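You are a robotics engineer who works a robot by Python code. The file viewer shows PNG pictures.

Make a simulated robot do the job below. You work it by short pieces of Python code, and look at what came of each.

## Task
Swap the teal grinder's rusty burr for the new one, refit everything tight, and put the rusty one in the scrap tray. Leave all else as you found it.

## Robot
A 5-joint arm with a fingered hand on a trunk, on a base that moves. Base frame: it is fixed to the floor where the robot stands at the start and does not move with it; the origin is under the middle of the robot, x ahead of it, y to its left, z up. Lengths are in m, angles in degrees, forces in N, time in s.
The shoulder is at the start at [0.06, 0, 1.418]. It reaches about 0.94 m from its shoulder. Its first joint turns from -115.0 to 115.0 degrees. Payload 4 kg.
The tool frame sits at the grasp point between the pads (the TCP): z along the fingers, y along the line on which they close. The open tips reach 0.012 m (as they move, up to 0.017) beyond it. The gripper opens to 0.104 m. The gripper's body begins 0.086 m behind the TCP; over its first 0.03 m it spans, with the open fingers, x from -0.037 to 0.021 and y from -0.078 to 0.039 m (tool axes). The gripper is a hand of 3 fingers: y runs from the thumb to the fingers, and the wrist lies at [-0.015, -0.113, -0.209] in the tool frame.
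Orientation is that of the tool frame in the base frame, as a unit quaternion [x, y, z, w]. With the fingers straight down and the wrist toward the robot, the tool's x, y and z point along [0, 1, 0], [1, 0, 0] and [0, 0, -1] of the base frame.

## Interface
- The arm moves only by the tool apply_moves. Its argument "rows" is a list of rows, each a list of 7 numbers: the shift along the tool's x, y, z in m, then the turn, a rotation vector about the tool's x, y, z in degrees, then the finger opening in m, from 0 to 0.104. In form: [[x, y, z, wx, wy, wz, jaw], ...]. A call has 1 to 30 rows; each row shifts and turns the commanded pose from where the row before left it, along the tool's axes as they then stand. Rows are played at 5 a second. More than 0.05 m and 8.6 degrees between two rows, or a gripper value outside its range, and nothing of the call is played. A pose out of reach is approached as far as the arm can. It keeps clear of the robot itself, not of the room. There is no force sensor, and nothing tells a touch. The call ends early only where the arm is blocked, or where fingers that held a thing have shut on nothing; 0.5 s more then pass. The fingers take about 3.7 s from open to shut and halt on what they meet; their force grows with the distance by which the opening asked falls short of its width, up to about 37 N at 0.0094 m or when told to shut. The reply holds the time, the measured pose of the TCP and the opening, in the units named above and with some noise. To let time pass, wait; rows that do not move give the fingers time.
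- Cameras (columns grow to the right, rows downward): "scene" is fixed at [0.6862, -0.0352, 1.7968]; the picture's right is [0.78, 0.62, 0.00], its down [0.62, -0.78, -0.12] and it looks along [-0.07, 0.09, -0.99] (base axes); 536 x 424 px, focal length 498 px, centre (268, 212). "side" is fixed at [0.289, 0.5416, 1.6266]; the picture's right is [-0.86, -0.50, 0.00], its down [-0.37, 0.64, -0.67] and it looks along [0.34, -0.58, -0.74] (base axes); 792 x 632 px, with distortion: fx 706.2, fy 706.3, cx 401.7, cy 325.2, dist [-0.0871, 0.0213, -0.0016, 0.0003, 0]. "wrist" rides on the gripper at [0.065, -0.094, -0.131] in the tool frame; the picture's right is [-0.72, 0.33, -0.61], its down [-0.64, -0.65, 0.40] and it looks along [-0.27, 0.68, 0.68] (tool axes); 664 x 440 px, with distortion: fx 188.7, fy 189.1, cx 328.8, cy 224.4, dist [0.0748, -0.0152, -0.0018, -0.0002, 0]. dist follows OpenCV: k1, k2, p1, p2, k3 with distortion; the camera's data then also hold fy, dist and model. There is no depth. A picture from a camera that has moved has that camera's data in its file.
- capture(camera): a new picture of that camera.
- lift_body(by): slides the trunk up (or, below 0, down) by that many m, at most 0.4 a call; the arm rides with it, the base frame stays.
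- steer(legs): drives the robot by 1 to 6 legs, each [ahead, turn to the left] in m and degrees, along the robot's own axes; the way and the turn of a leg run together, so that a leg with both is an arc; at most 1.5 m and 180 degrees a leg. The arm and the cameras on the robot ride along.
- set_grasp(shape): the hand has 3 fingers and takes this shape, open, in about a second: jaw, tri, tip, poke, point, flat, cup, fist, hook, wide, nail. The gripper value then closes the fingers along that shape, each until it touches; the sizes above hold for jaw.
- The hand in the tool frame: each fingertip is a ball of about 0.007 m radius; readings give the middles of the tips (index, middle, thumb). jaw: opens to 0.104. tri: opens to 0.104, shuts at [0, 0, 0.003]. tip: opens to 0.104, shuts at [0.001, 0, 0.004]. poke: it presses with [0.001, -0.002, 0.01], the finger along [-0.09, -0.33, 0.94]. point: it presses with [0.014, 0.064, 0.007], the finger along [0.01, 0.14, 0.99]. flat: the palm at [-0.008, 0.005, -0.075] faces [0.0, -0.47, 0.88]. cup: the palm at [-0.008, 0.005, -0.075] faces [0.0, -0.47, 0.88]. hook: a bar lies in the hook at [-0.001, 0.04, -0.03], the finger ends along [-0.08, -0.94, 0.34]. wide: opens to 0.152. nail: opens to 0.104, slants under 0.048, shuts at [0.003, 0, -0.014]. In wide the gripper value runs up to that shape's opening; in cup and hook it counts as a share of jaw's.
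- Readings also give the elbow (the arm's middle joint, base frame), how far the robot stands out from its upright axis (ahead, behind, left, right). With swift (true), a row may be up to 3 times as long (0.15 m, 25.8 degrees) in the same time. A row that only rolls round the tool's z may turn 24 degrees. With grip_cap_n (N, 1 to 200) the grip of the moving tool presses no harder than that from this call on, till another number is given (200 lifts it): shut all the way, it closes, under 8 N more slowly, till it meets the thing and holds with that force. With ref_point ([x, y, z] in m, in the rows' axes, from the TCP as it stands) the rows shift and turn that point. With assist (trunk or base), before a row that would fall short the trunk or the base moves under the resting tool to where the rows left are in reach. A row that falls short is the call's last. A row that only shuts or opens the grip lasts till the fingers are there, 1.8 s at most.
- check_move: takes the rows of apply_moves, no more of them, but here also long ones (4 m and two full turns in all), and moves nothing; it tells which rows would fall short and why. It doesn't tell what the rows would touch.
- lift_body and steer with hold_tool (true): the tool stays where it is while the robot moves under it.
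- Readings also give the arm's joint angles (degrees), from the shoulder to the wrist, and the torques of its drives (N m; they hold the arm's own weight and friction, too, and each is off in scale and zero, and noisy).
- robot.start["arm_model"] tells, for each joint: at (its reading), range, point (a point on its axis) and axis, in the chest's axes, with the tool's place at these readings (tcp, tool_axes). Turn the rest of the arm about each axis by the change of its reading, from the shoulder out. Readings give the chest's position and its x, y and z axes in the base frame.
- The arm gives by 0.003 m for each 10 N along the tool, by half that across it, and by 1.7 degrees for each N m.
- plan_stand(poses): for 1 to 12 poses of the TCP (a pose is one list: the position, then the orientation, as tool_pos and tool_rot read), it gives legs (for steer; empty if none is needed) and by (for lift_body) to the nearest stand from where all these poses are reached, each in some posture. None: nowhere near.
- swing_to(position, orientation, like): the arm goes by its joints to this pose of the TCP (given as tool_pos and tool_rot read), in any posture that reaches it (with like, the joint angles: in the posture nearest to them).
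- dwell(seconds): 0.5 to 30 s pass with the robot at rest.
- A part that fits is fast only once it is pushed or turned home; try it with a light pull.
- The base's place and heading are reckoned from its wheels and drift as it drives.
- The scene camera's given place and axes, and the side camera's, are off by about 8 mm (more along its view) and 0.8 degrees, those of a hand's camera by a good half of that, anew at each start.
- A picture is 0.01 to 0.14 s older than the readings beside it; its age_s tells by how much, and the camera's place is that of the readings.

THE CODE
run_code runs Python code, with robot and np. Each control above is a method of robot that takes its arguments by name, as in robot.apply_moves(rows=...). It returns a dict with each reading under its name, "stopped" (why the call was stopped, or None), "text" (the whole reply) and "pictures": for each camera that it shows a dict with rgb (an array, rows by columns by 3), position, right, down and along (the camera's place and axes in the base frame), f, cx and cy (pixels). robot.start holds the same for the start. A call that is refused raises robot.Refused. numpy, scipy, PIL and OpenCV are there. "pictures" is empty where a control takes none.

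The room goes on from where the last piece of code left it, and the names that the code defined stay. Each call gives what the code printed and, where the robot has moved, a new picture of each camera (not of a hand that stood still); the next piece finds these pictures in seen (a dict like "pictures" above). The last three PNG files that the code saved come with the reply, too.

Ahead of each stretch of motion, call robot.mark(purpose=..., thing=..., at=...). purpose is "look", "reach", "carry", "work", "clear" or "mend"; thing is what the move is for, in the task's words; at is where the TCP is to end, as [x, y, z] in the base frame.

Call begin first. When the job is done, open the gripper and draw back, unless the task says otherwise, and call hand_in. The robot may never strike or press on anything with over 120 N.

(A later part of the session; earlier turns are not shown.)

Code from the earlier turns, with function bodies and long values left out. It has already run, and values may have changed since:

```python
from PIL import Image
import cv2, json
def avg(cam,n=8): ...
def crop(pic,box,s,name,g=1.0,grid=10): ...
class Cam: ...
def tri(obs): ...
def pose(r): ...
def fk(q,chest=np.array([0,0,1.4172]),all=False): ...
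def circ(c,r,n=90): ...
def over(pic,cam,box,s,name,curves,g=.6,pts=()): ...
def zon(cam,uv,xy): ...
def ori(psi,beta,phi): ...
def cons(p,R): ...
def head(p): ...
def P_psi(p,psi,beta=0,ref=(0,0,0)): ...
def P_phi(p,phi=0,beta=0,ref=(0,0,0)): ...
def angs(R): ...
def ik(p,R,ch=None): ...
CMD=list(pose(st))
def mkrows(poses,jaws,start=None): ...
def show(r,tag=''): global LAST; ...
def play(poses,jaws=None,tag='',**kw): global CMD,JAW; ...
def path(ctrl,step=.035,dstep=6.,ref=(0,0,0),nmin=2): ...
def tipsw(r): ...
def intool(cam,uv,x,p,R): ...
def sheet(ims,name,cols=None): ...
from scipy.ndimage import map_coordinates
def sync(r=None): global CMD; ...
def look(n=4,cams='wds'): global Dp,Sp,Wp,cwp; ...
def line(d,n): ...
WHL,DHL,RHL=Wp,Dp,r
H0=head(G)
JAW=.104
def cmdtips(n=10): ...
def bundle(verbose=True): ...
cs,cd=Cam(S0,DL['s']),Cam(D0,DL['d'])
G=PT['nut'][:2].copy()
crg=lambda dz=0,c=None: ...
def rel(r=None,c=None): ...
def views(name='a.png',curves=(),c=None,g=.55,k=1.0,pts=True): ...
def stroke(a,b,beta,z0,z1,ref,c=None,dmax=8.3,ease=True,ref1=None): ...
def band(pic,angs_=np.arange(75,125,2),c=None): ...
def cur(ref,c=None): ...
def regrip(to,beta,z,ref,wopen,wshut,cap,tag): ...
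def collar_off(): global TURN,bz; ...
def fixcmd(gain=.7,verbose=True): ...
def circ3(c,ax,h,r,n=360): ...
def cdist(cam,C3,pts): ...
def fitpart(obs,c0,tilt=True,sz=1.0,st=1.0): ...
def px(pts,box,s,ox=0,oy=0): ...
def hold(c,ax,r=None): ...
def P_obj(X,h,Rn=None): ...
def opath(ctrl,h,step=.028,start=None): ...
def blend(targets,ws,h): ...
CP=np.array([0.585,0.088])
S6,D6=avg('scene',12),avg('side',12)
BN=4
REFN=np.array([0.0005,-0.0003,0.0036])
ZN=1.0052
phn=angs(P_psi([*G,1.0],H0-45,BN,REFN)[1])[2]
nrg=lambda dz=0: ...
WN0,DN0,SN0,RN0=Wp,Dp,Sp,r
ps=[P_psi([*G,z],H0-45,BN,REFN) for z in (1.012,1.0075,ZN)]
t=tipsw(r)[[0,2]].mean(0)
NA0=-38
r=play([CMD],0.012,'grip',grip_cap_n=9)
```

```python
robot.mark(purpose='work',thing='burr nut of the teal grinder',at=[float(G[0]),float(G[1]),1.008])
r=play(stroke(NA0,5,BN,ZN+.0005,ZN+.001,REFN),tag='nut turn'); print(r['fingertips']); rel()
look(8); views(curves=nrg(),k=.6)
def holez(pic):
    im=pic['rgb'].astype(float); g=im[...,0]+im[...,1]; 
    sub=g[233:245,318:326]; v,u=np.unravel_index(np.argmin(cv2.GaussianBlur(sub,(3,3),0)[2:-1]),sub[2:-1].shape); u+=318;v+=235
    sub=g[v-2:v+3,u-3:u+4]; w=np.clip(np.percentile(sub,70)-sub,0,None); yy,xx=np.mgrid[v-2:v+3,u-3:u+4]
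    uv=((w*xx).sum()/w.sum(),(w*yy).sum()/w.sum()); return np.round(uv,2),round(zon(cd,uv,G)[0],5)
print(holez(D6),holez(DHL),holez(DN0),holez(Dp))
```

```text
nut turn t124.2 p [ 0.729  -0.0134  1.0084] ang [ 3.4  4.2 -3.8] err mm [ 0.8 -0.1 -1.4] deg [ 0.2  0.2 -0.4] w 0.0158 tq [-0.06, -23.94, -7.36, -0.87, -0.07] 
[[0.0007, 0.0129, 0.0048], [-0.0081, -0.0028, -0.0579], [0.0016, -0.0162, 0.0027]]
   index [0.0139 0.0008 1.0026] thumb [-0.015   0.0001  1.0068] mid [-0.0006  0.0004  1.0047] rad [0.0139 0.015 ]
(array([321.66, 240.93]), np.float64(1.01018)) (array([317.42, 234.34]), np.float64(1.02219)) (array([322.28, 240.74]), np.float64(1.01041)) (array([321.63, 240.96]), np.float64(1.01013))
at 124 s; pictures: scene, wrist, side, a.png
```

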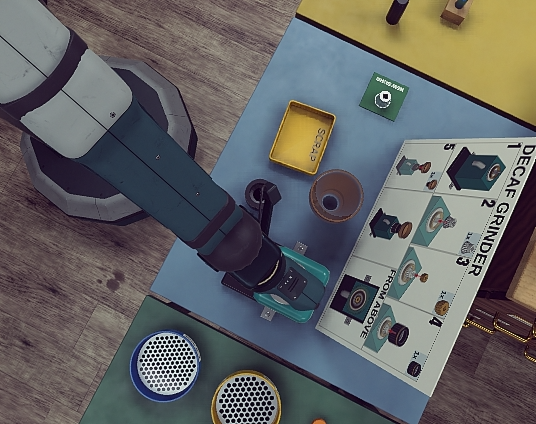

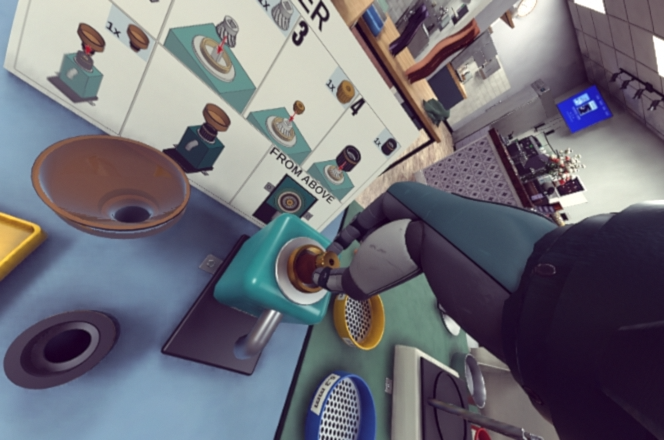

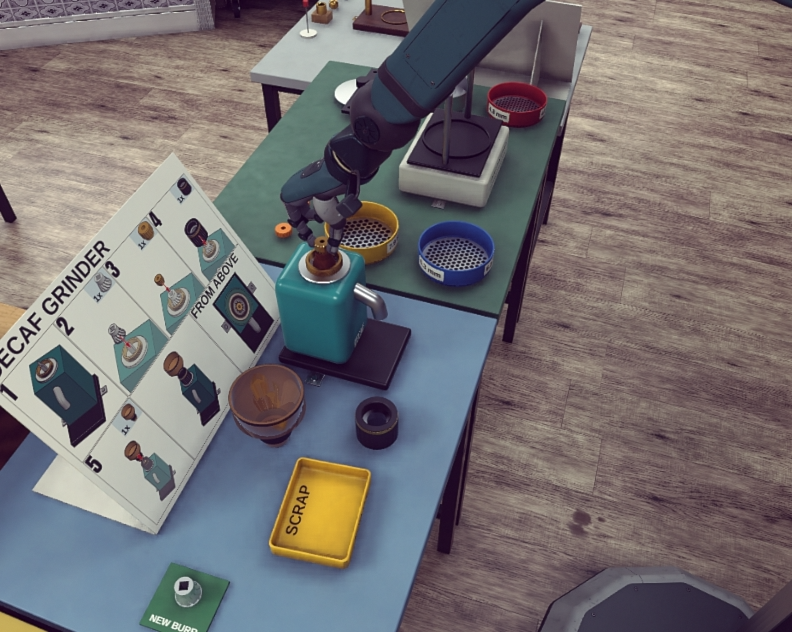

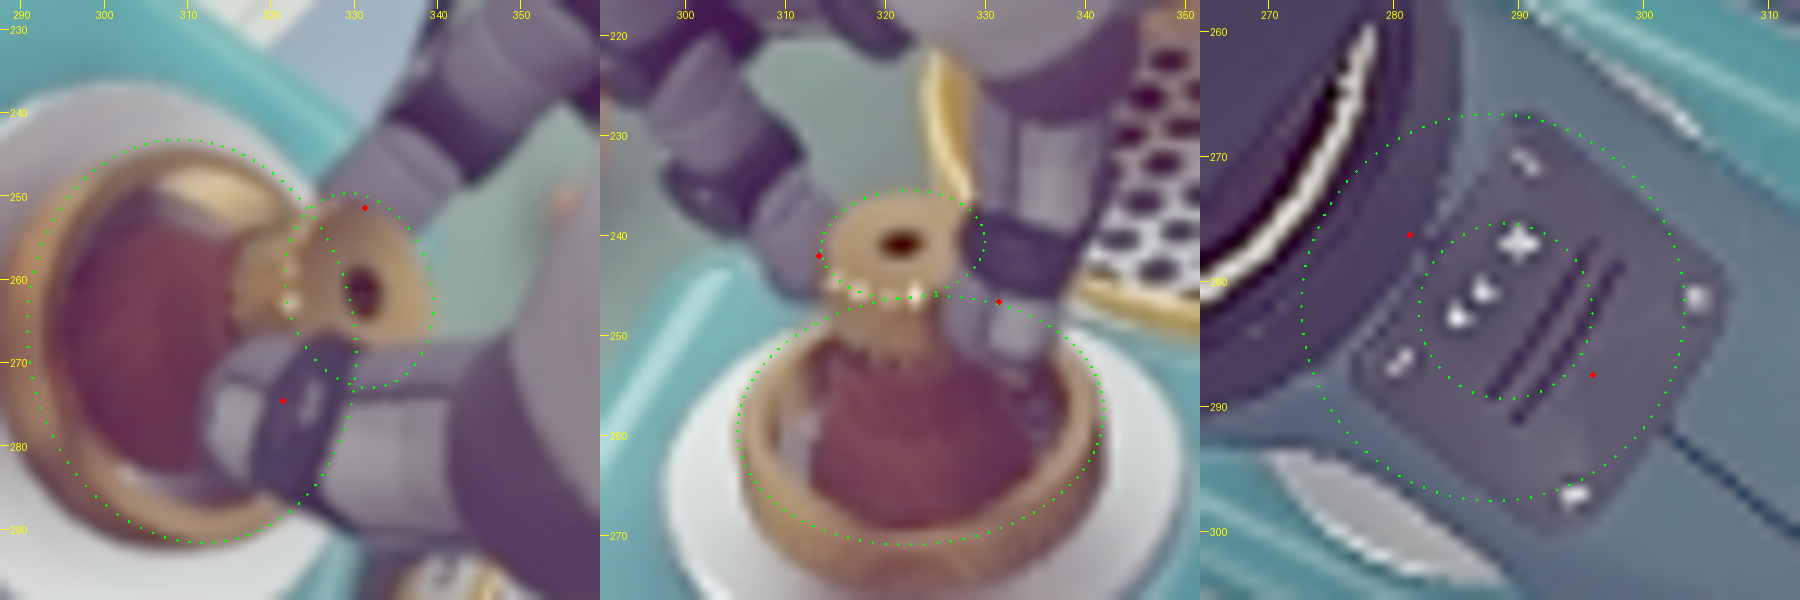

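```python
NA1=42
r=play(stroke(5,NA1,BN,ZN+.001,ZN+.0015,REFN),tag='nut turn'); print(r['fingertips']); rel()
NT=80; nz=0.0002
look(8); print(holez(Dp)); NE=[(Wp,Dp,Sp,r)]
def nut_off():
    global NT
    z=ZN+.0008+nz; fixcmd(.5)
    r=regrip(NA0,BN,z,REFN,.030,.012,9,'nut')
    f=np.array(r['fingertips'])
    if r['stopped'] or abs(f[0,0])>.006: print('bad grip',f); return None
    print('   hole',holez(avg('side',6)))
    r=play(stroke(NA0,NA1,BN,z,z+.0012,REFN),tag='nut turn'); print('   ',r['fingertips']); rel(); NT+=NA1-NA0
    look(6); print('turned',NT,holez(Dp)); NE.append((Wp,Dp,Sp,r))
    return None if r['stopped'] or abs(r['fingertips'][0][0])>.006 else r
if abs(r['fingertips'][0][0])<.006:
  for i in range(2):
    if nut_off() is None: break
def nsheet(n=4):
    E=NE[-n:]
    sheet([crop(e[0],(300,235,355,290),8,None,.5) for e in E]+[crop(e[2],(268,262,308,302),11,None,.5) for e in E]+[crop(e[1],(302,225,342,265),11,None,.5) for e in E],'a.png',len(E))
nsheet()
```

```text
nut turn t126.2 p [ 0.7278 -0.0116  1.0101] ang [ 40.5   3.7 -35.4] err mm [ 0.9 -0.2  0.2] deg [ 0.5  0.1 -0.3] w 0.0144 tq [-0.03, -23.63, -7.24, -1.34, -0.2] 
[[0.0005, 0.013, 0.0041], [-0.0081, -0.0028, -0.0579], [0.0016, -0.0162, 0.0027]]
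   index [0.0112 0.0082 1.0056] thumb [-0.0121 -0.0094  1.008 ] mid [-0.0005 -0.0006  1.0068] rad [0.0139 0.0153]
(array([320.87, 239.78]), np.float64(1.01229))
   cmd drift mm [ 0.3 -0.3  0.5]
nut back t130.3 p [ 0.7265 -0.0127  1.0102] ang [-39.5   4.1  28.9] err mm [-0.1  2.4  1.1] deg [ 0.2 -0.  -0.3] w 0.0292 tq [0.66, -21.43, -5.95, -0.61, -0.17] 
    [[-0.0005, 0.0215, 0.0037], [-0.0089, -0.0046, -0.047], [0.0003, -0.0236, 0.0025]]
nut grip t131.6 p [ 0.7273 -0.0153  1.0099] ang [-39.4   4.3  28.9] err mm [ 0.7 -0.2  0.8] deg [ 0.3  0.1 -0.2] w 0.0166 tq [0.19, -20.74, -4.86, -0.47, -0.16] 
   index [ 0.0121 -0.0091  1.0058] thumb [-0.0121  0.0107  1.0086] mid [-0.      0.0008  1.0072] rad [0.0151 0.0162]
   hole (array([322.65, 240.66]), np.float64(1.0105))
nut turn t134.8 p [ 0.7269 -0.01    1.0101] ang [ 40.3   3.8 -35.3] err mm [ 0.   1.4 -0.5] deg [ 0.5  0.1 -0.5] w 0.0174 tq [0.41, -22.08, -6.05, -0.92, -0.16] 
    [[-0.0002, 0.014, 0.004], [-0.0083, -0.0015, -0.0576], [0.0009, -0.0172, 0.0035]]
   index [0.0114 0.0101 1.006 ] thumb [-0.0131 -0.0092  1.0079] mid [-0.0009  0.0004  1.007 ] rad [0.0152 0.016 ]
turned 160 (array([321.43, 239.55]), np.float64(1.0126))
   cmd drift mm [-0.1  0.2  0.5]
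nut back t138.9 p [ 0.7271 -0.0148  1.0078] ang [-39.6   4.2  28.8] err mm [ 0.5  0.3 -1.3] deg [ 0.2  0.1 -0.4] w 0.0281 tq [0.43, -20.43, -5.91, -0.6, -0.15] 
    [[-0.0005, 0.0221, 0.0045], [-0.0095, -0.0039, -0.047], [0.0009, -0.0231, 0.0033]]
nut grip t140.2 p [ 0.7272 -0.0156  1.0072] ang [-39.4   4.3  28.8] err mm [ 0.6 -0.5 -1.9] deg [ 0.2  0.2 -0.2] w 0.0165 tq [0.51, -21.14, -4.76, -0.43, -0.16] 
   index [ 0.0124 -0.008   1.0036] thumb [-0.0122  0.0094  1.0059] mid [0.0001 0.0007 1.0047] rad [0.0148 0.0155]
   hole (array([322.7 , 240.05]), np.float64(1.01153))
nut turn t143.4 p [ 0.7279 -0.0107  1.0099] ang [ 40.4   3.8 -35.6] err mm [ 1.   0.7 -0.7] deg [ 0.3  0.  -0.4] w 0.0169 tq [0.0, -21.93, -6.17, -0.9, -0.17] 
    [[0.0006, 0.0127, 0.0038], [-0.0084, -0.0024, -0.0584], [0.0018, -0.0168, 0.0035]]
   index [0.0109 0.0091 1.0056] thumb [-0.0123 -0.0091  1.0071] mid [-0.0007 -0.      1.0064] rad [0.0142 0.0153]
turned 240 (array([321.43, 239.48]), np.float64(1.01272))
at 143 s; pictures: scene, wrist, side, a.png
```

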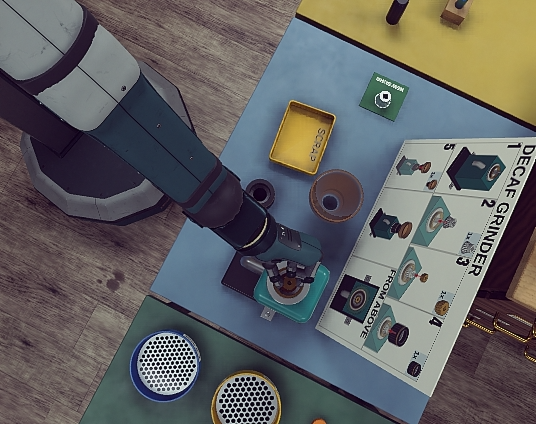

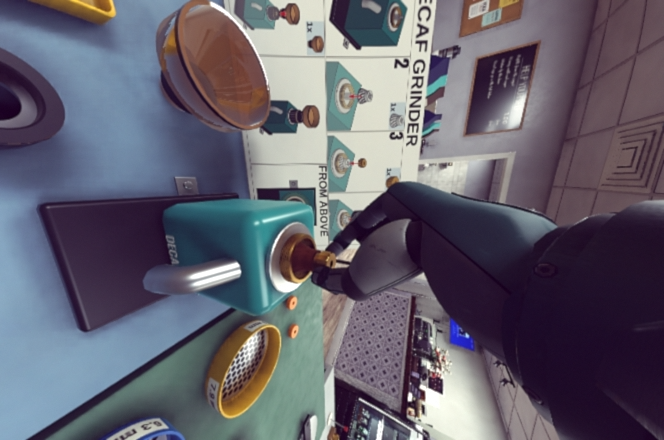

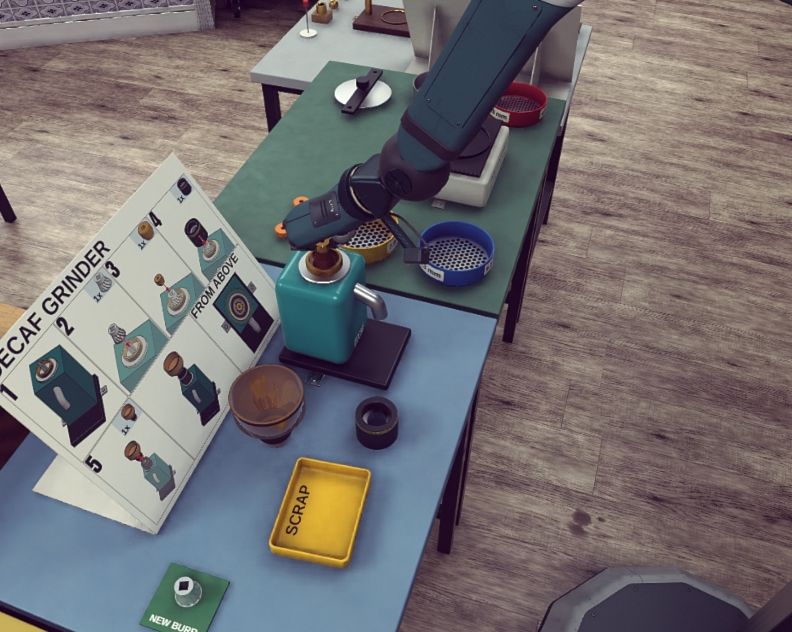

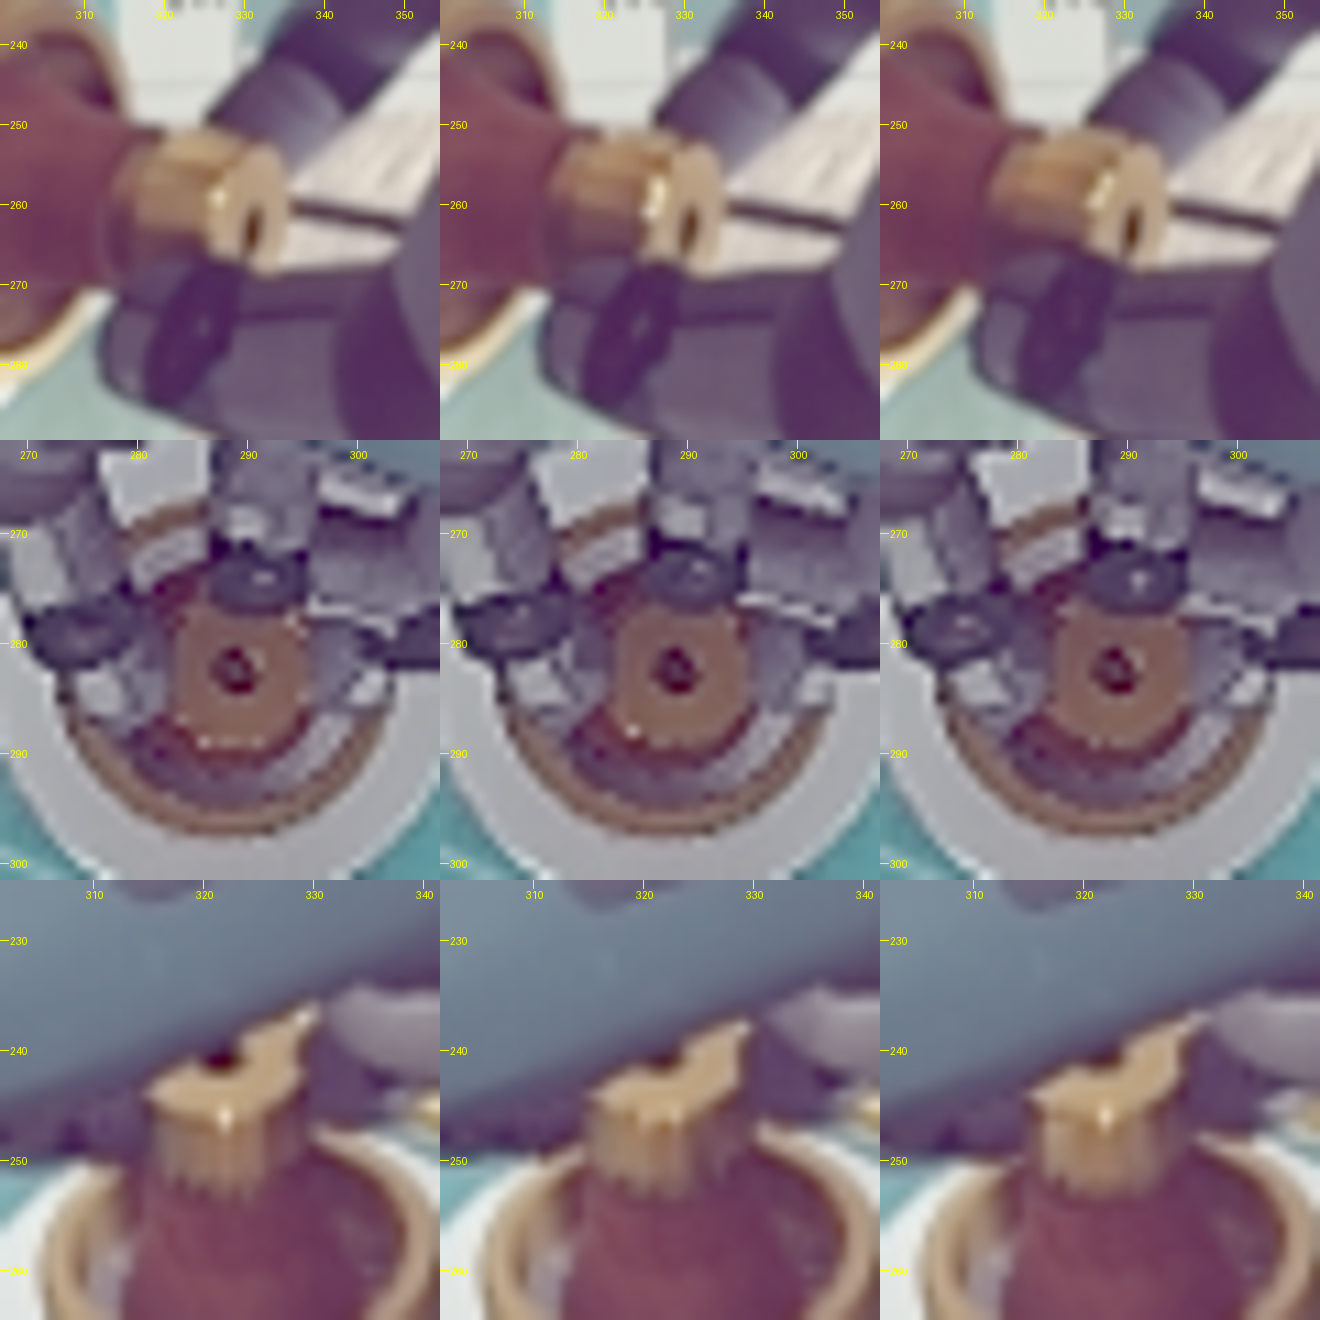

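```python
def prof(pic,rr=.0105,a0=95,a1=160):
    zs=np.arange(0.992,1.020,.0002); a=np.radians(np.arange(a0,a1,2))
    X=np.stack(np.broadcast_arrays(G[0]+rr*np.cos(a)[None],G[1]+rr*np.sin(a)[None],zs[:,None]),-1); uv=cd.proj(X)
    im=pic['rgb'].astype(float); return zs,map_coordinates(im[...,1],[uv[...,1],uv[...,0]],order=3).mean(1)
def nutz(pic):
    zs,v=prof(pic); d=np.gradient(v); o=[]
    for lo,hi in((.994,1.003),(1.005,1.016)):
        m=(zs>lo)&(zs<hi); w=np.clip(d[m]-.4*d[m].max(),0,None); o.append((w*zs[m]).sum()/w.sum())
    return np.round(np.array(o)*1e3,2)
from PIL import ImageDraw
im=Image.new('RGB',(1200,600),'white'); d=ImageDraw.Draw(im)
for pic,col in zip([D6]+[e[1] for e in NE],['black','red','green','blue']):
    zs,v=prof(pic); d.line([((z-.992)*42000,600-3*x) for z,x in zip(zs,v)],fill=col); print(nutz(pic))
im.save('a.png')
sheet([crop(p_,(308,230,336,262),14,None,.7,5) for p_ in [D6]+[e[1] for e in NE]],'b.png')
sheet([crop(e[0],(295,240,345,280),12,None,.6,5) for e in NE],'c.png')
```

```text
[ 998.88 1009.09]
[ 999.64 1009.98]
[ 999.39 1010.17]
[ 998.88 1010.4 ]
at 143 s; pictures: a.png, b.png, c.png
```

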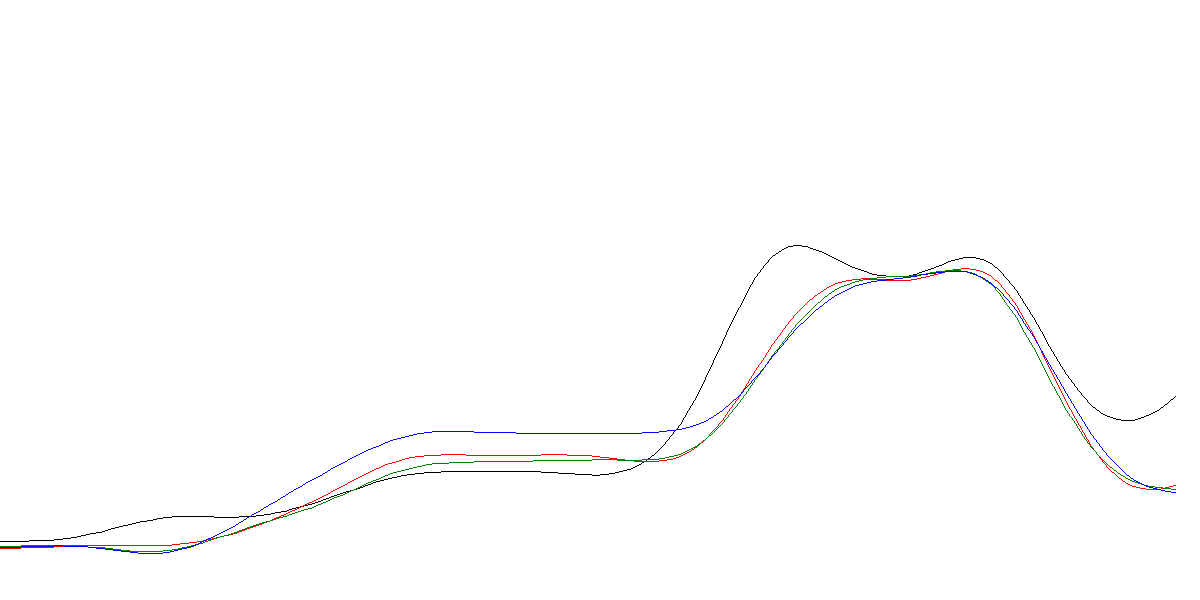

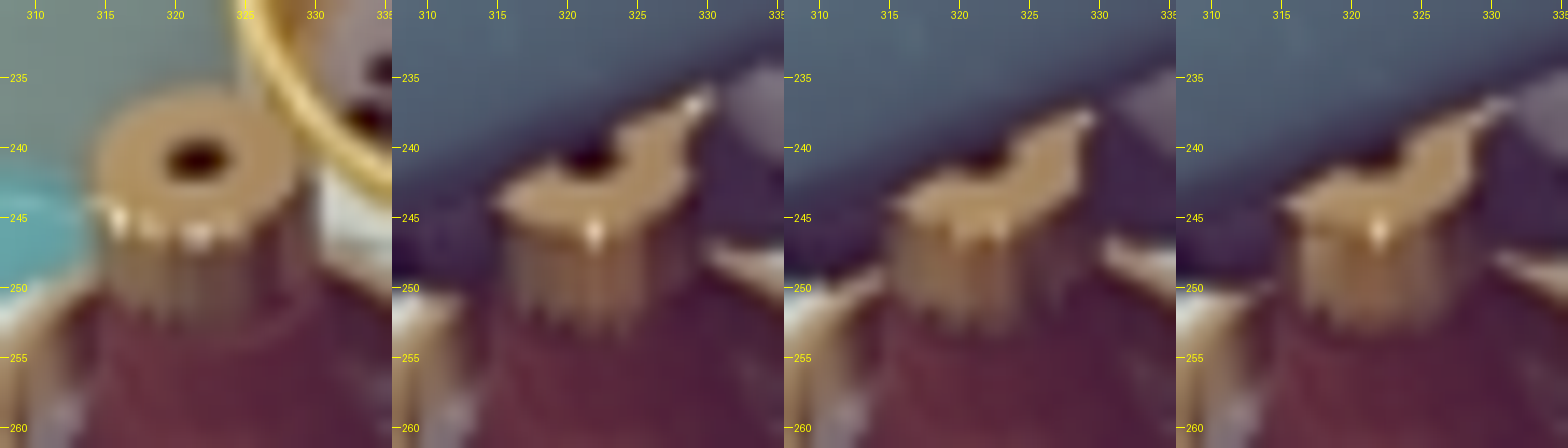

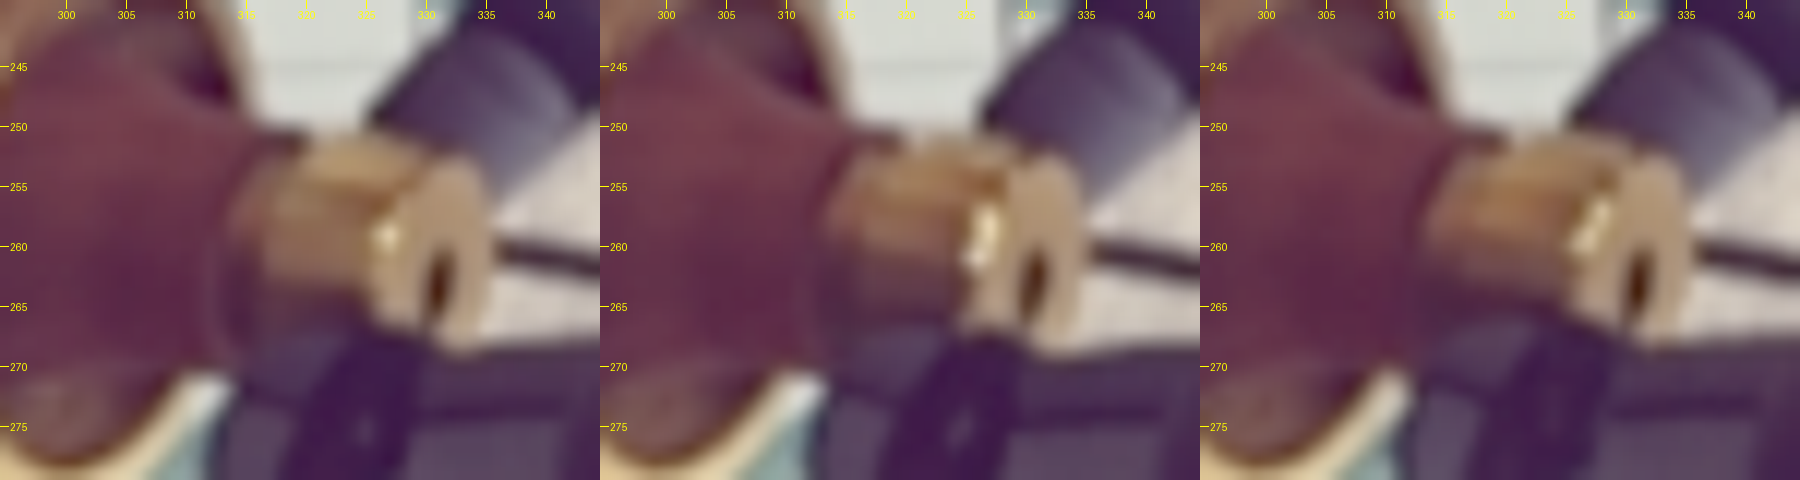

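```python
def shole(pic):
    im=pic['rgb'].astype(float); g=im[...,1]; sub=g[279:287,285:294]; w=np.clip(np.percentile(sub,75)-sub-8,0,None); yy,xx=np.mgrid[279:287,285:294]
    return np.array([(w*xx).sum()/w.sum(),(w*yy).sum()/w.sum()])
print([np.round(shole(e[2]),2) for e in NE])
SH0=np.mean([shole(e[2]) for e in NE],0)
NA0,NA1=-42,43
zt=nutz(NE[-1][1])[1]
def nut_loop(n):
    global zt,nz
    for i in range(n):
        nz=NT/360*.001
        ok=nut_off(); z2=nutz(Dp)[1]; dh=shole(Sp)-SH0; print('  ==> top',z2,'d',round(z2-zt,2),'hole shift',np.round(dh,2))
        bad=ok is None or not(-.1<z2-zt<.55) or np.linalg.norm(dh)>.4; zt=z2
        if bad: break
nut_loop(4); nsheet()
```

```text
[array([288.83, 282.64]), array([288.87, 282.53]), array([288.84, 282.59])]
   cmd drift mm [ 0.4  0.6 -0.3]
nut back t147.6 p [ 0.7281 -0.0152  1.0098] ang [-43.6   4.4  34.1] err mm [ 1.8 -0.1  0.4] deg [ 0.5  0.1 -0.4] w 0.0301 tq [0.6, -20.37, -5.73, -0.6, -0.15] 
    [[0.0004, 0.0214, 0.005], [-0.009, -0.0045, -0.0469], [-0.0001, -0.0229, 0.0022]]
nut grip t148.9 p [ 0.7266 -0.0147  1.0094] ang [-43.4   4.3  33.9] err mm [0.3 0.4 0. ] deg [ 0.3  0.2 -0.2] w 0.0203 tq [0.9, -22.32, -6.01, -1.16, -0.06] 
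   index [ 0.0106 -0.0095  1.0068] thumb [-0.0122  0.0115  1.0088] mid [-0.0008  0.001   1.0078] rad [0.0142 0.0168]
   hole (array([322.66, 240.25]), np.float64(1.01119))
nut turn t152.3 p [ 0.7266 -0.0117  1.0105] ang [ 41.6   3.8 -37. ] err mm [-0.2 -0.3 -0.5] deg [ 0.3  0.1 -0.2] w 0.02 tq [-0.06, -21.97, -6.59, -1.12, -0.14] 
    [[0.001, 0.014, 0.0025], [-0.0084, -0.0024, -0.0593], [0.0018, -0.0178, 0.0018]]
   index [0.0098 0.01   1.007 ] thumb [-0.0147 -0.0103  1.0092] mid [-0.0024 -0.0002  1.0081] rad [0.014  0.0179]
turned 325 (array([318.06, 242.36]), np.float64(1.0083))
  ==> top 1010.62 d 0.22 hole shift [-0.02 -0.12]
   cmd drift mm [ 0.7 -0.3 -0.3]
nut back t156.6 p [ 0.7268 -0.0141  1.0097] ang [-43.7   4.5  34.3] err mm [0.5 1.  0.1] deg [ 0.7  0.  -0.5] w 0.0304 tq [0.68, -20.48, -5.57, -0.64, -0.2] 
    [[-0.0003, 0.0219, 0.0039], [-0.0093, -0.0025, -0.0471], [0.0004, -0.0237, 0.0031]]
nut grip t157.7 p [ 0.7269 -0.0145  1.0095] ang [-43.7   4.4  34.1] err mm [ 0.6  0.6 -0.1] deg [ 0.5  0.1 -0.5] w 0.016 tq [0.74, -21.3, -5.11, -0.73, -0.14] 
   index [ 0.0119 -0.0088  1.0054] thumb [-0.0119  0.0114  1.0081] mid [-0.      0.0013  1.0067] rad [0.0148 0.0165]
   hole (array([322.83, 240.14]), np.float64(1.01136))
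nut turn t161.3 p [ 0.7259 -0.0107  1.0107] ang [ 41.5   3.9 -36.9] err mm [-0.9  0.7 -0.5] deg [ 0.4  0.2 -0.3] w 0.0171 tq [1.63, -23.4, -8.4, -1.83, -0.33] 
    [[0.0015, 0.0137, 0.004], [-0.0084, -0.0018, -0.0583], [0.0027, -0.0172, 0.003]]
   index [0.0091 0.0103 1.0057] thumb [-0.015  -0.0089  1.0078] mid [-0.0029  0.0007  1.0068] rad [0.0138 0.0175]
turned 410 (array([321.83, 241.95]), np.float64(1.00837))
  ==> top 1010.18 d -0.44 hole shift [ 0.06 -0.02]
at 161 s; pictures: scene, wrist, side, a.png
```

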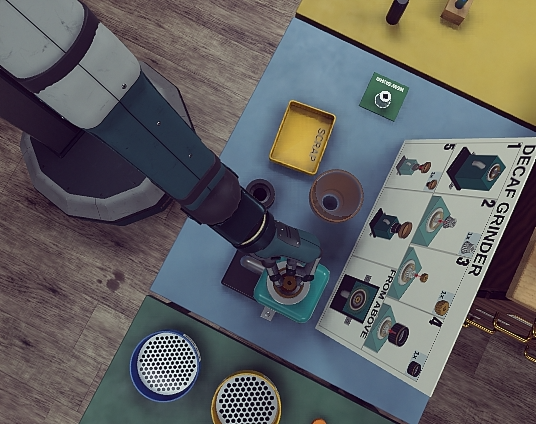

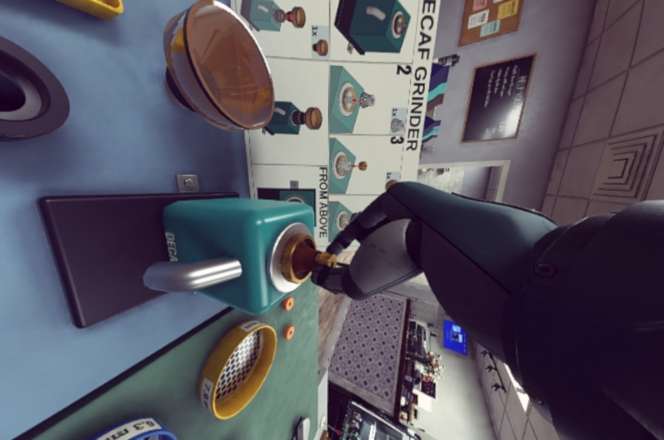

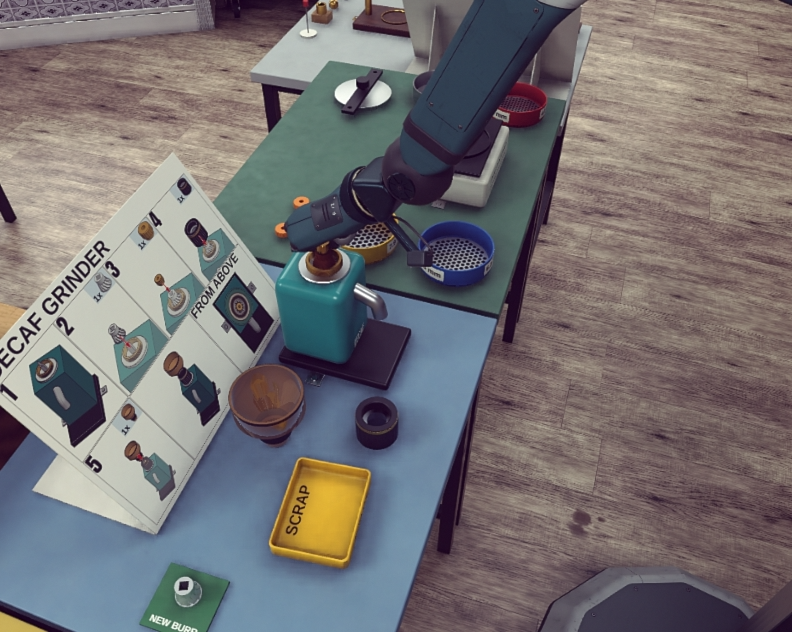

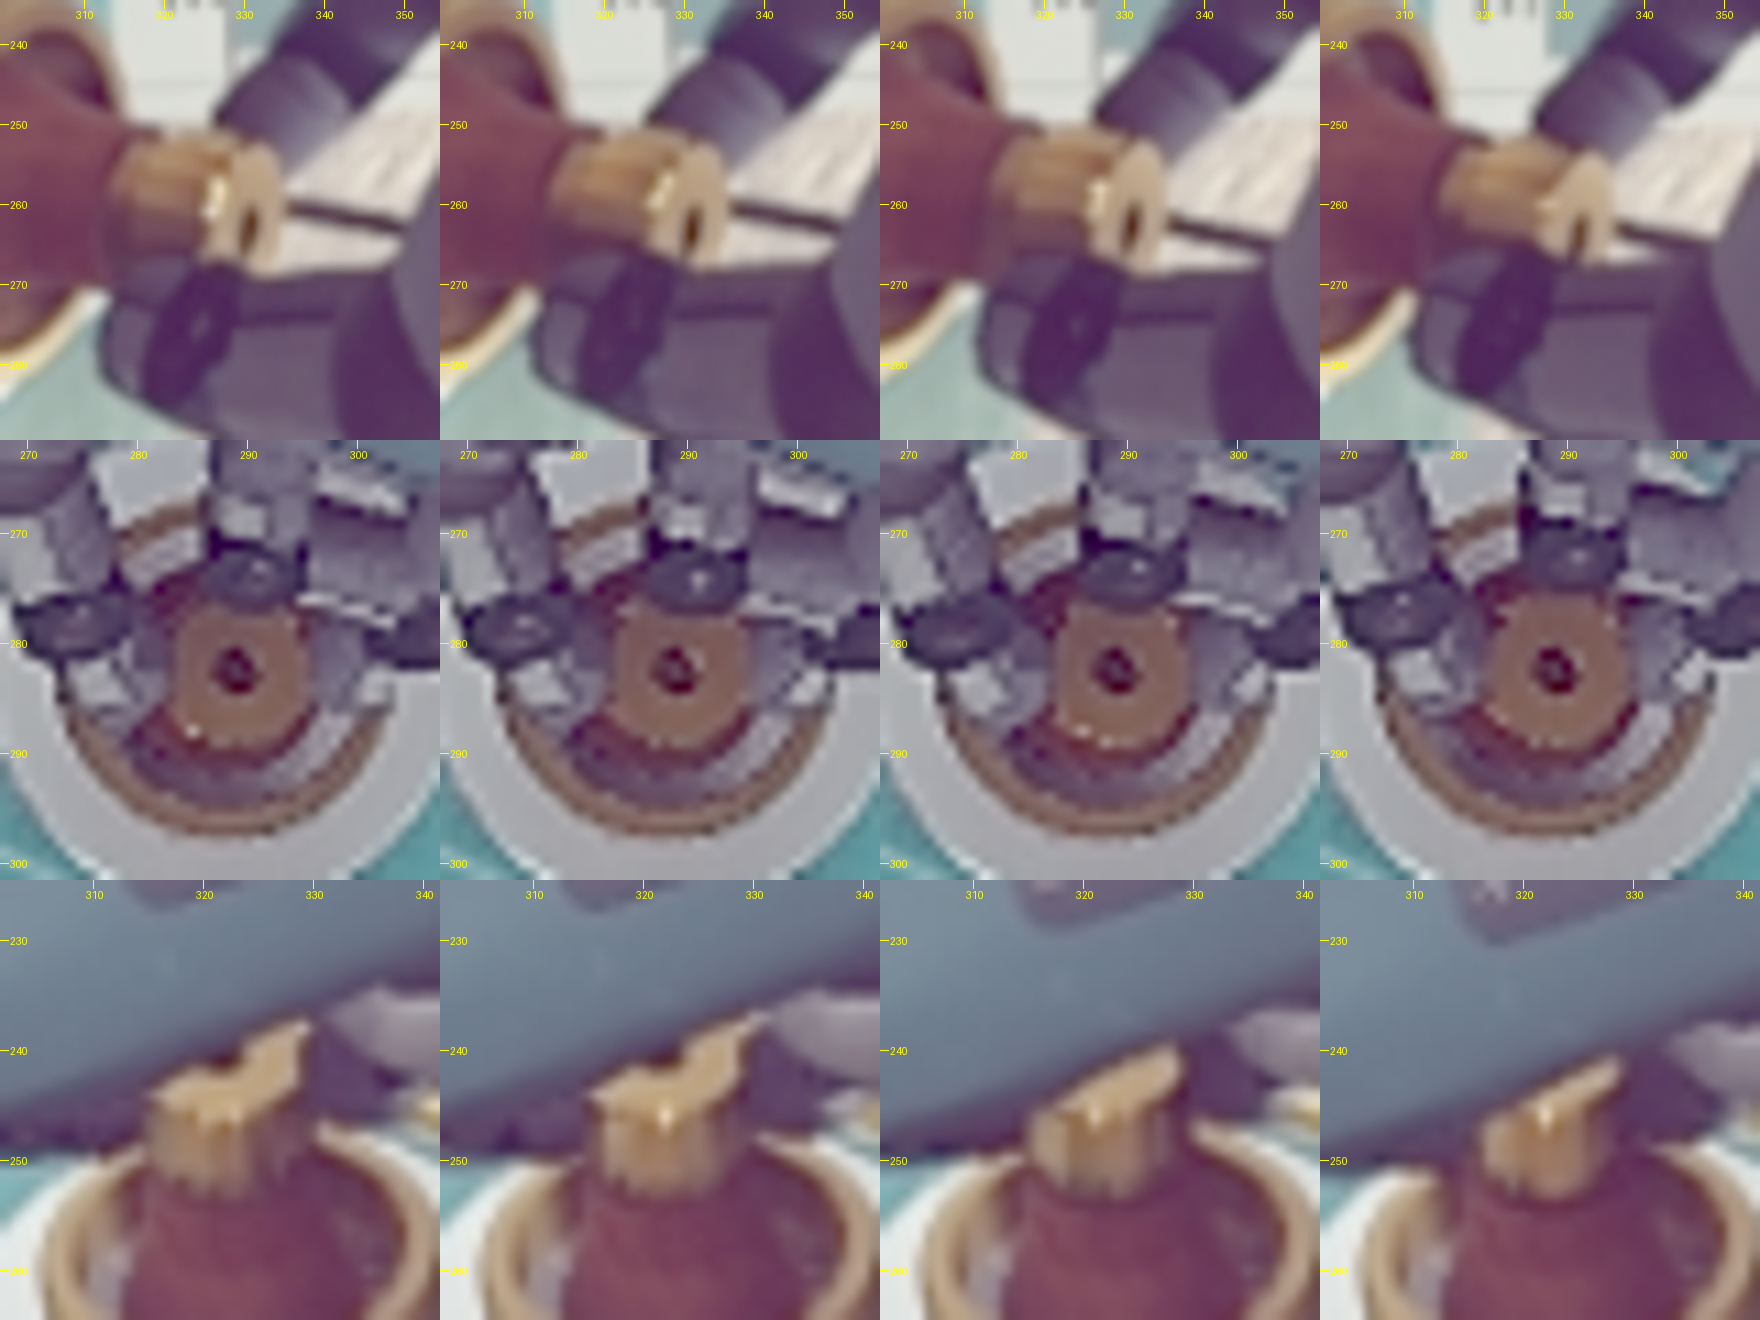

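```python
NA0,NA1=-43,41; zt=1010.84
nut_loop(5); nsheet()
```

```text
cmd drift mm [0.5 0.2 0.4]
nut back t165.5 p [ 0.7258 -0.0152  1.0107] ang [-44.5   4.3  35.2] err mm [-0.4 -0.   0.9] deg [ 0.2  0.2 -0.3] w 0.0302 tq [0.62, -20.27, -5.63, -0.62, -0.13] 
    [[0.0011, 0.0217, 0.0032], [-0.009, -0.0042, -0.048], [0.0002, -0.0228, 0.003]]
nut grip t167.5 p [ 0.7256 -0.015   1.0103] ang [-44.4   4.3  35.2] err mm [-0.6  0.2  0.5] deg [ 0.2  0.2 -0.2] w 0.0181 tq [2.07, -20.77, -5.71, -0.81, -0.13] 
   index [ 0.0098 -0.0114  1.0069] thumb [-0.0126  0.01    1.0089] mid [-0.0014 -0.0007  1.0079] rad [0.0151 0.0161]
   hole (array([322.62, 240.  ]), np.float64(1.01163))
nut turn t170.9 p [ 0.7258 -0.0133  1.011 ] ang [ 39.3   3.9 -34.1] err mm [-1.2 -1.8 -0.6] deg [ 0.3  0.1 -0.5] w 0.018 tq [-1.07, -22.37, -6.83, -1.1, -0.15] 
    [[0.0003, 0.0148, 0.0041], [-0.0079, -0.0034, -0.0586], [0.0009, -0.0142, 0.0032]]
   index [0.0107 0.0074 1.0064] thumb [-0.0123 -0.0102  1.0088] mid [-0.0008 -0.0014  1.0076] rad [0.013  0.0159]
turned 494 (array([321.14, 239.76]), np.float64(1.01229))
  ==> top 1010.71 d -0.13 hole shift [ 0.03 -0.04]
at 171 s; pictures: scene, wrist, side, a.png
```

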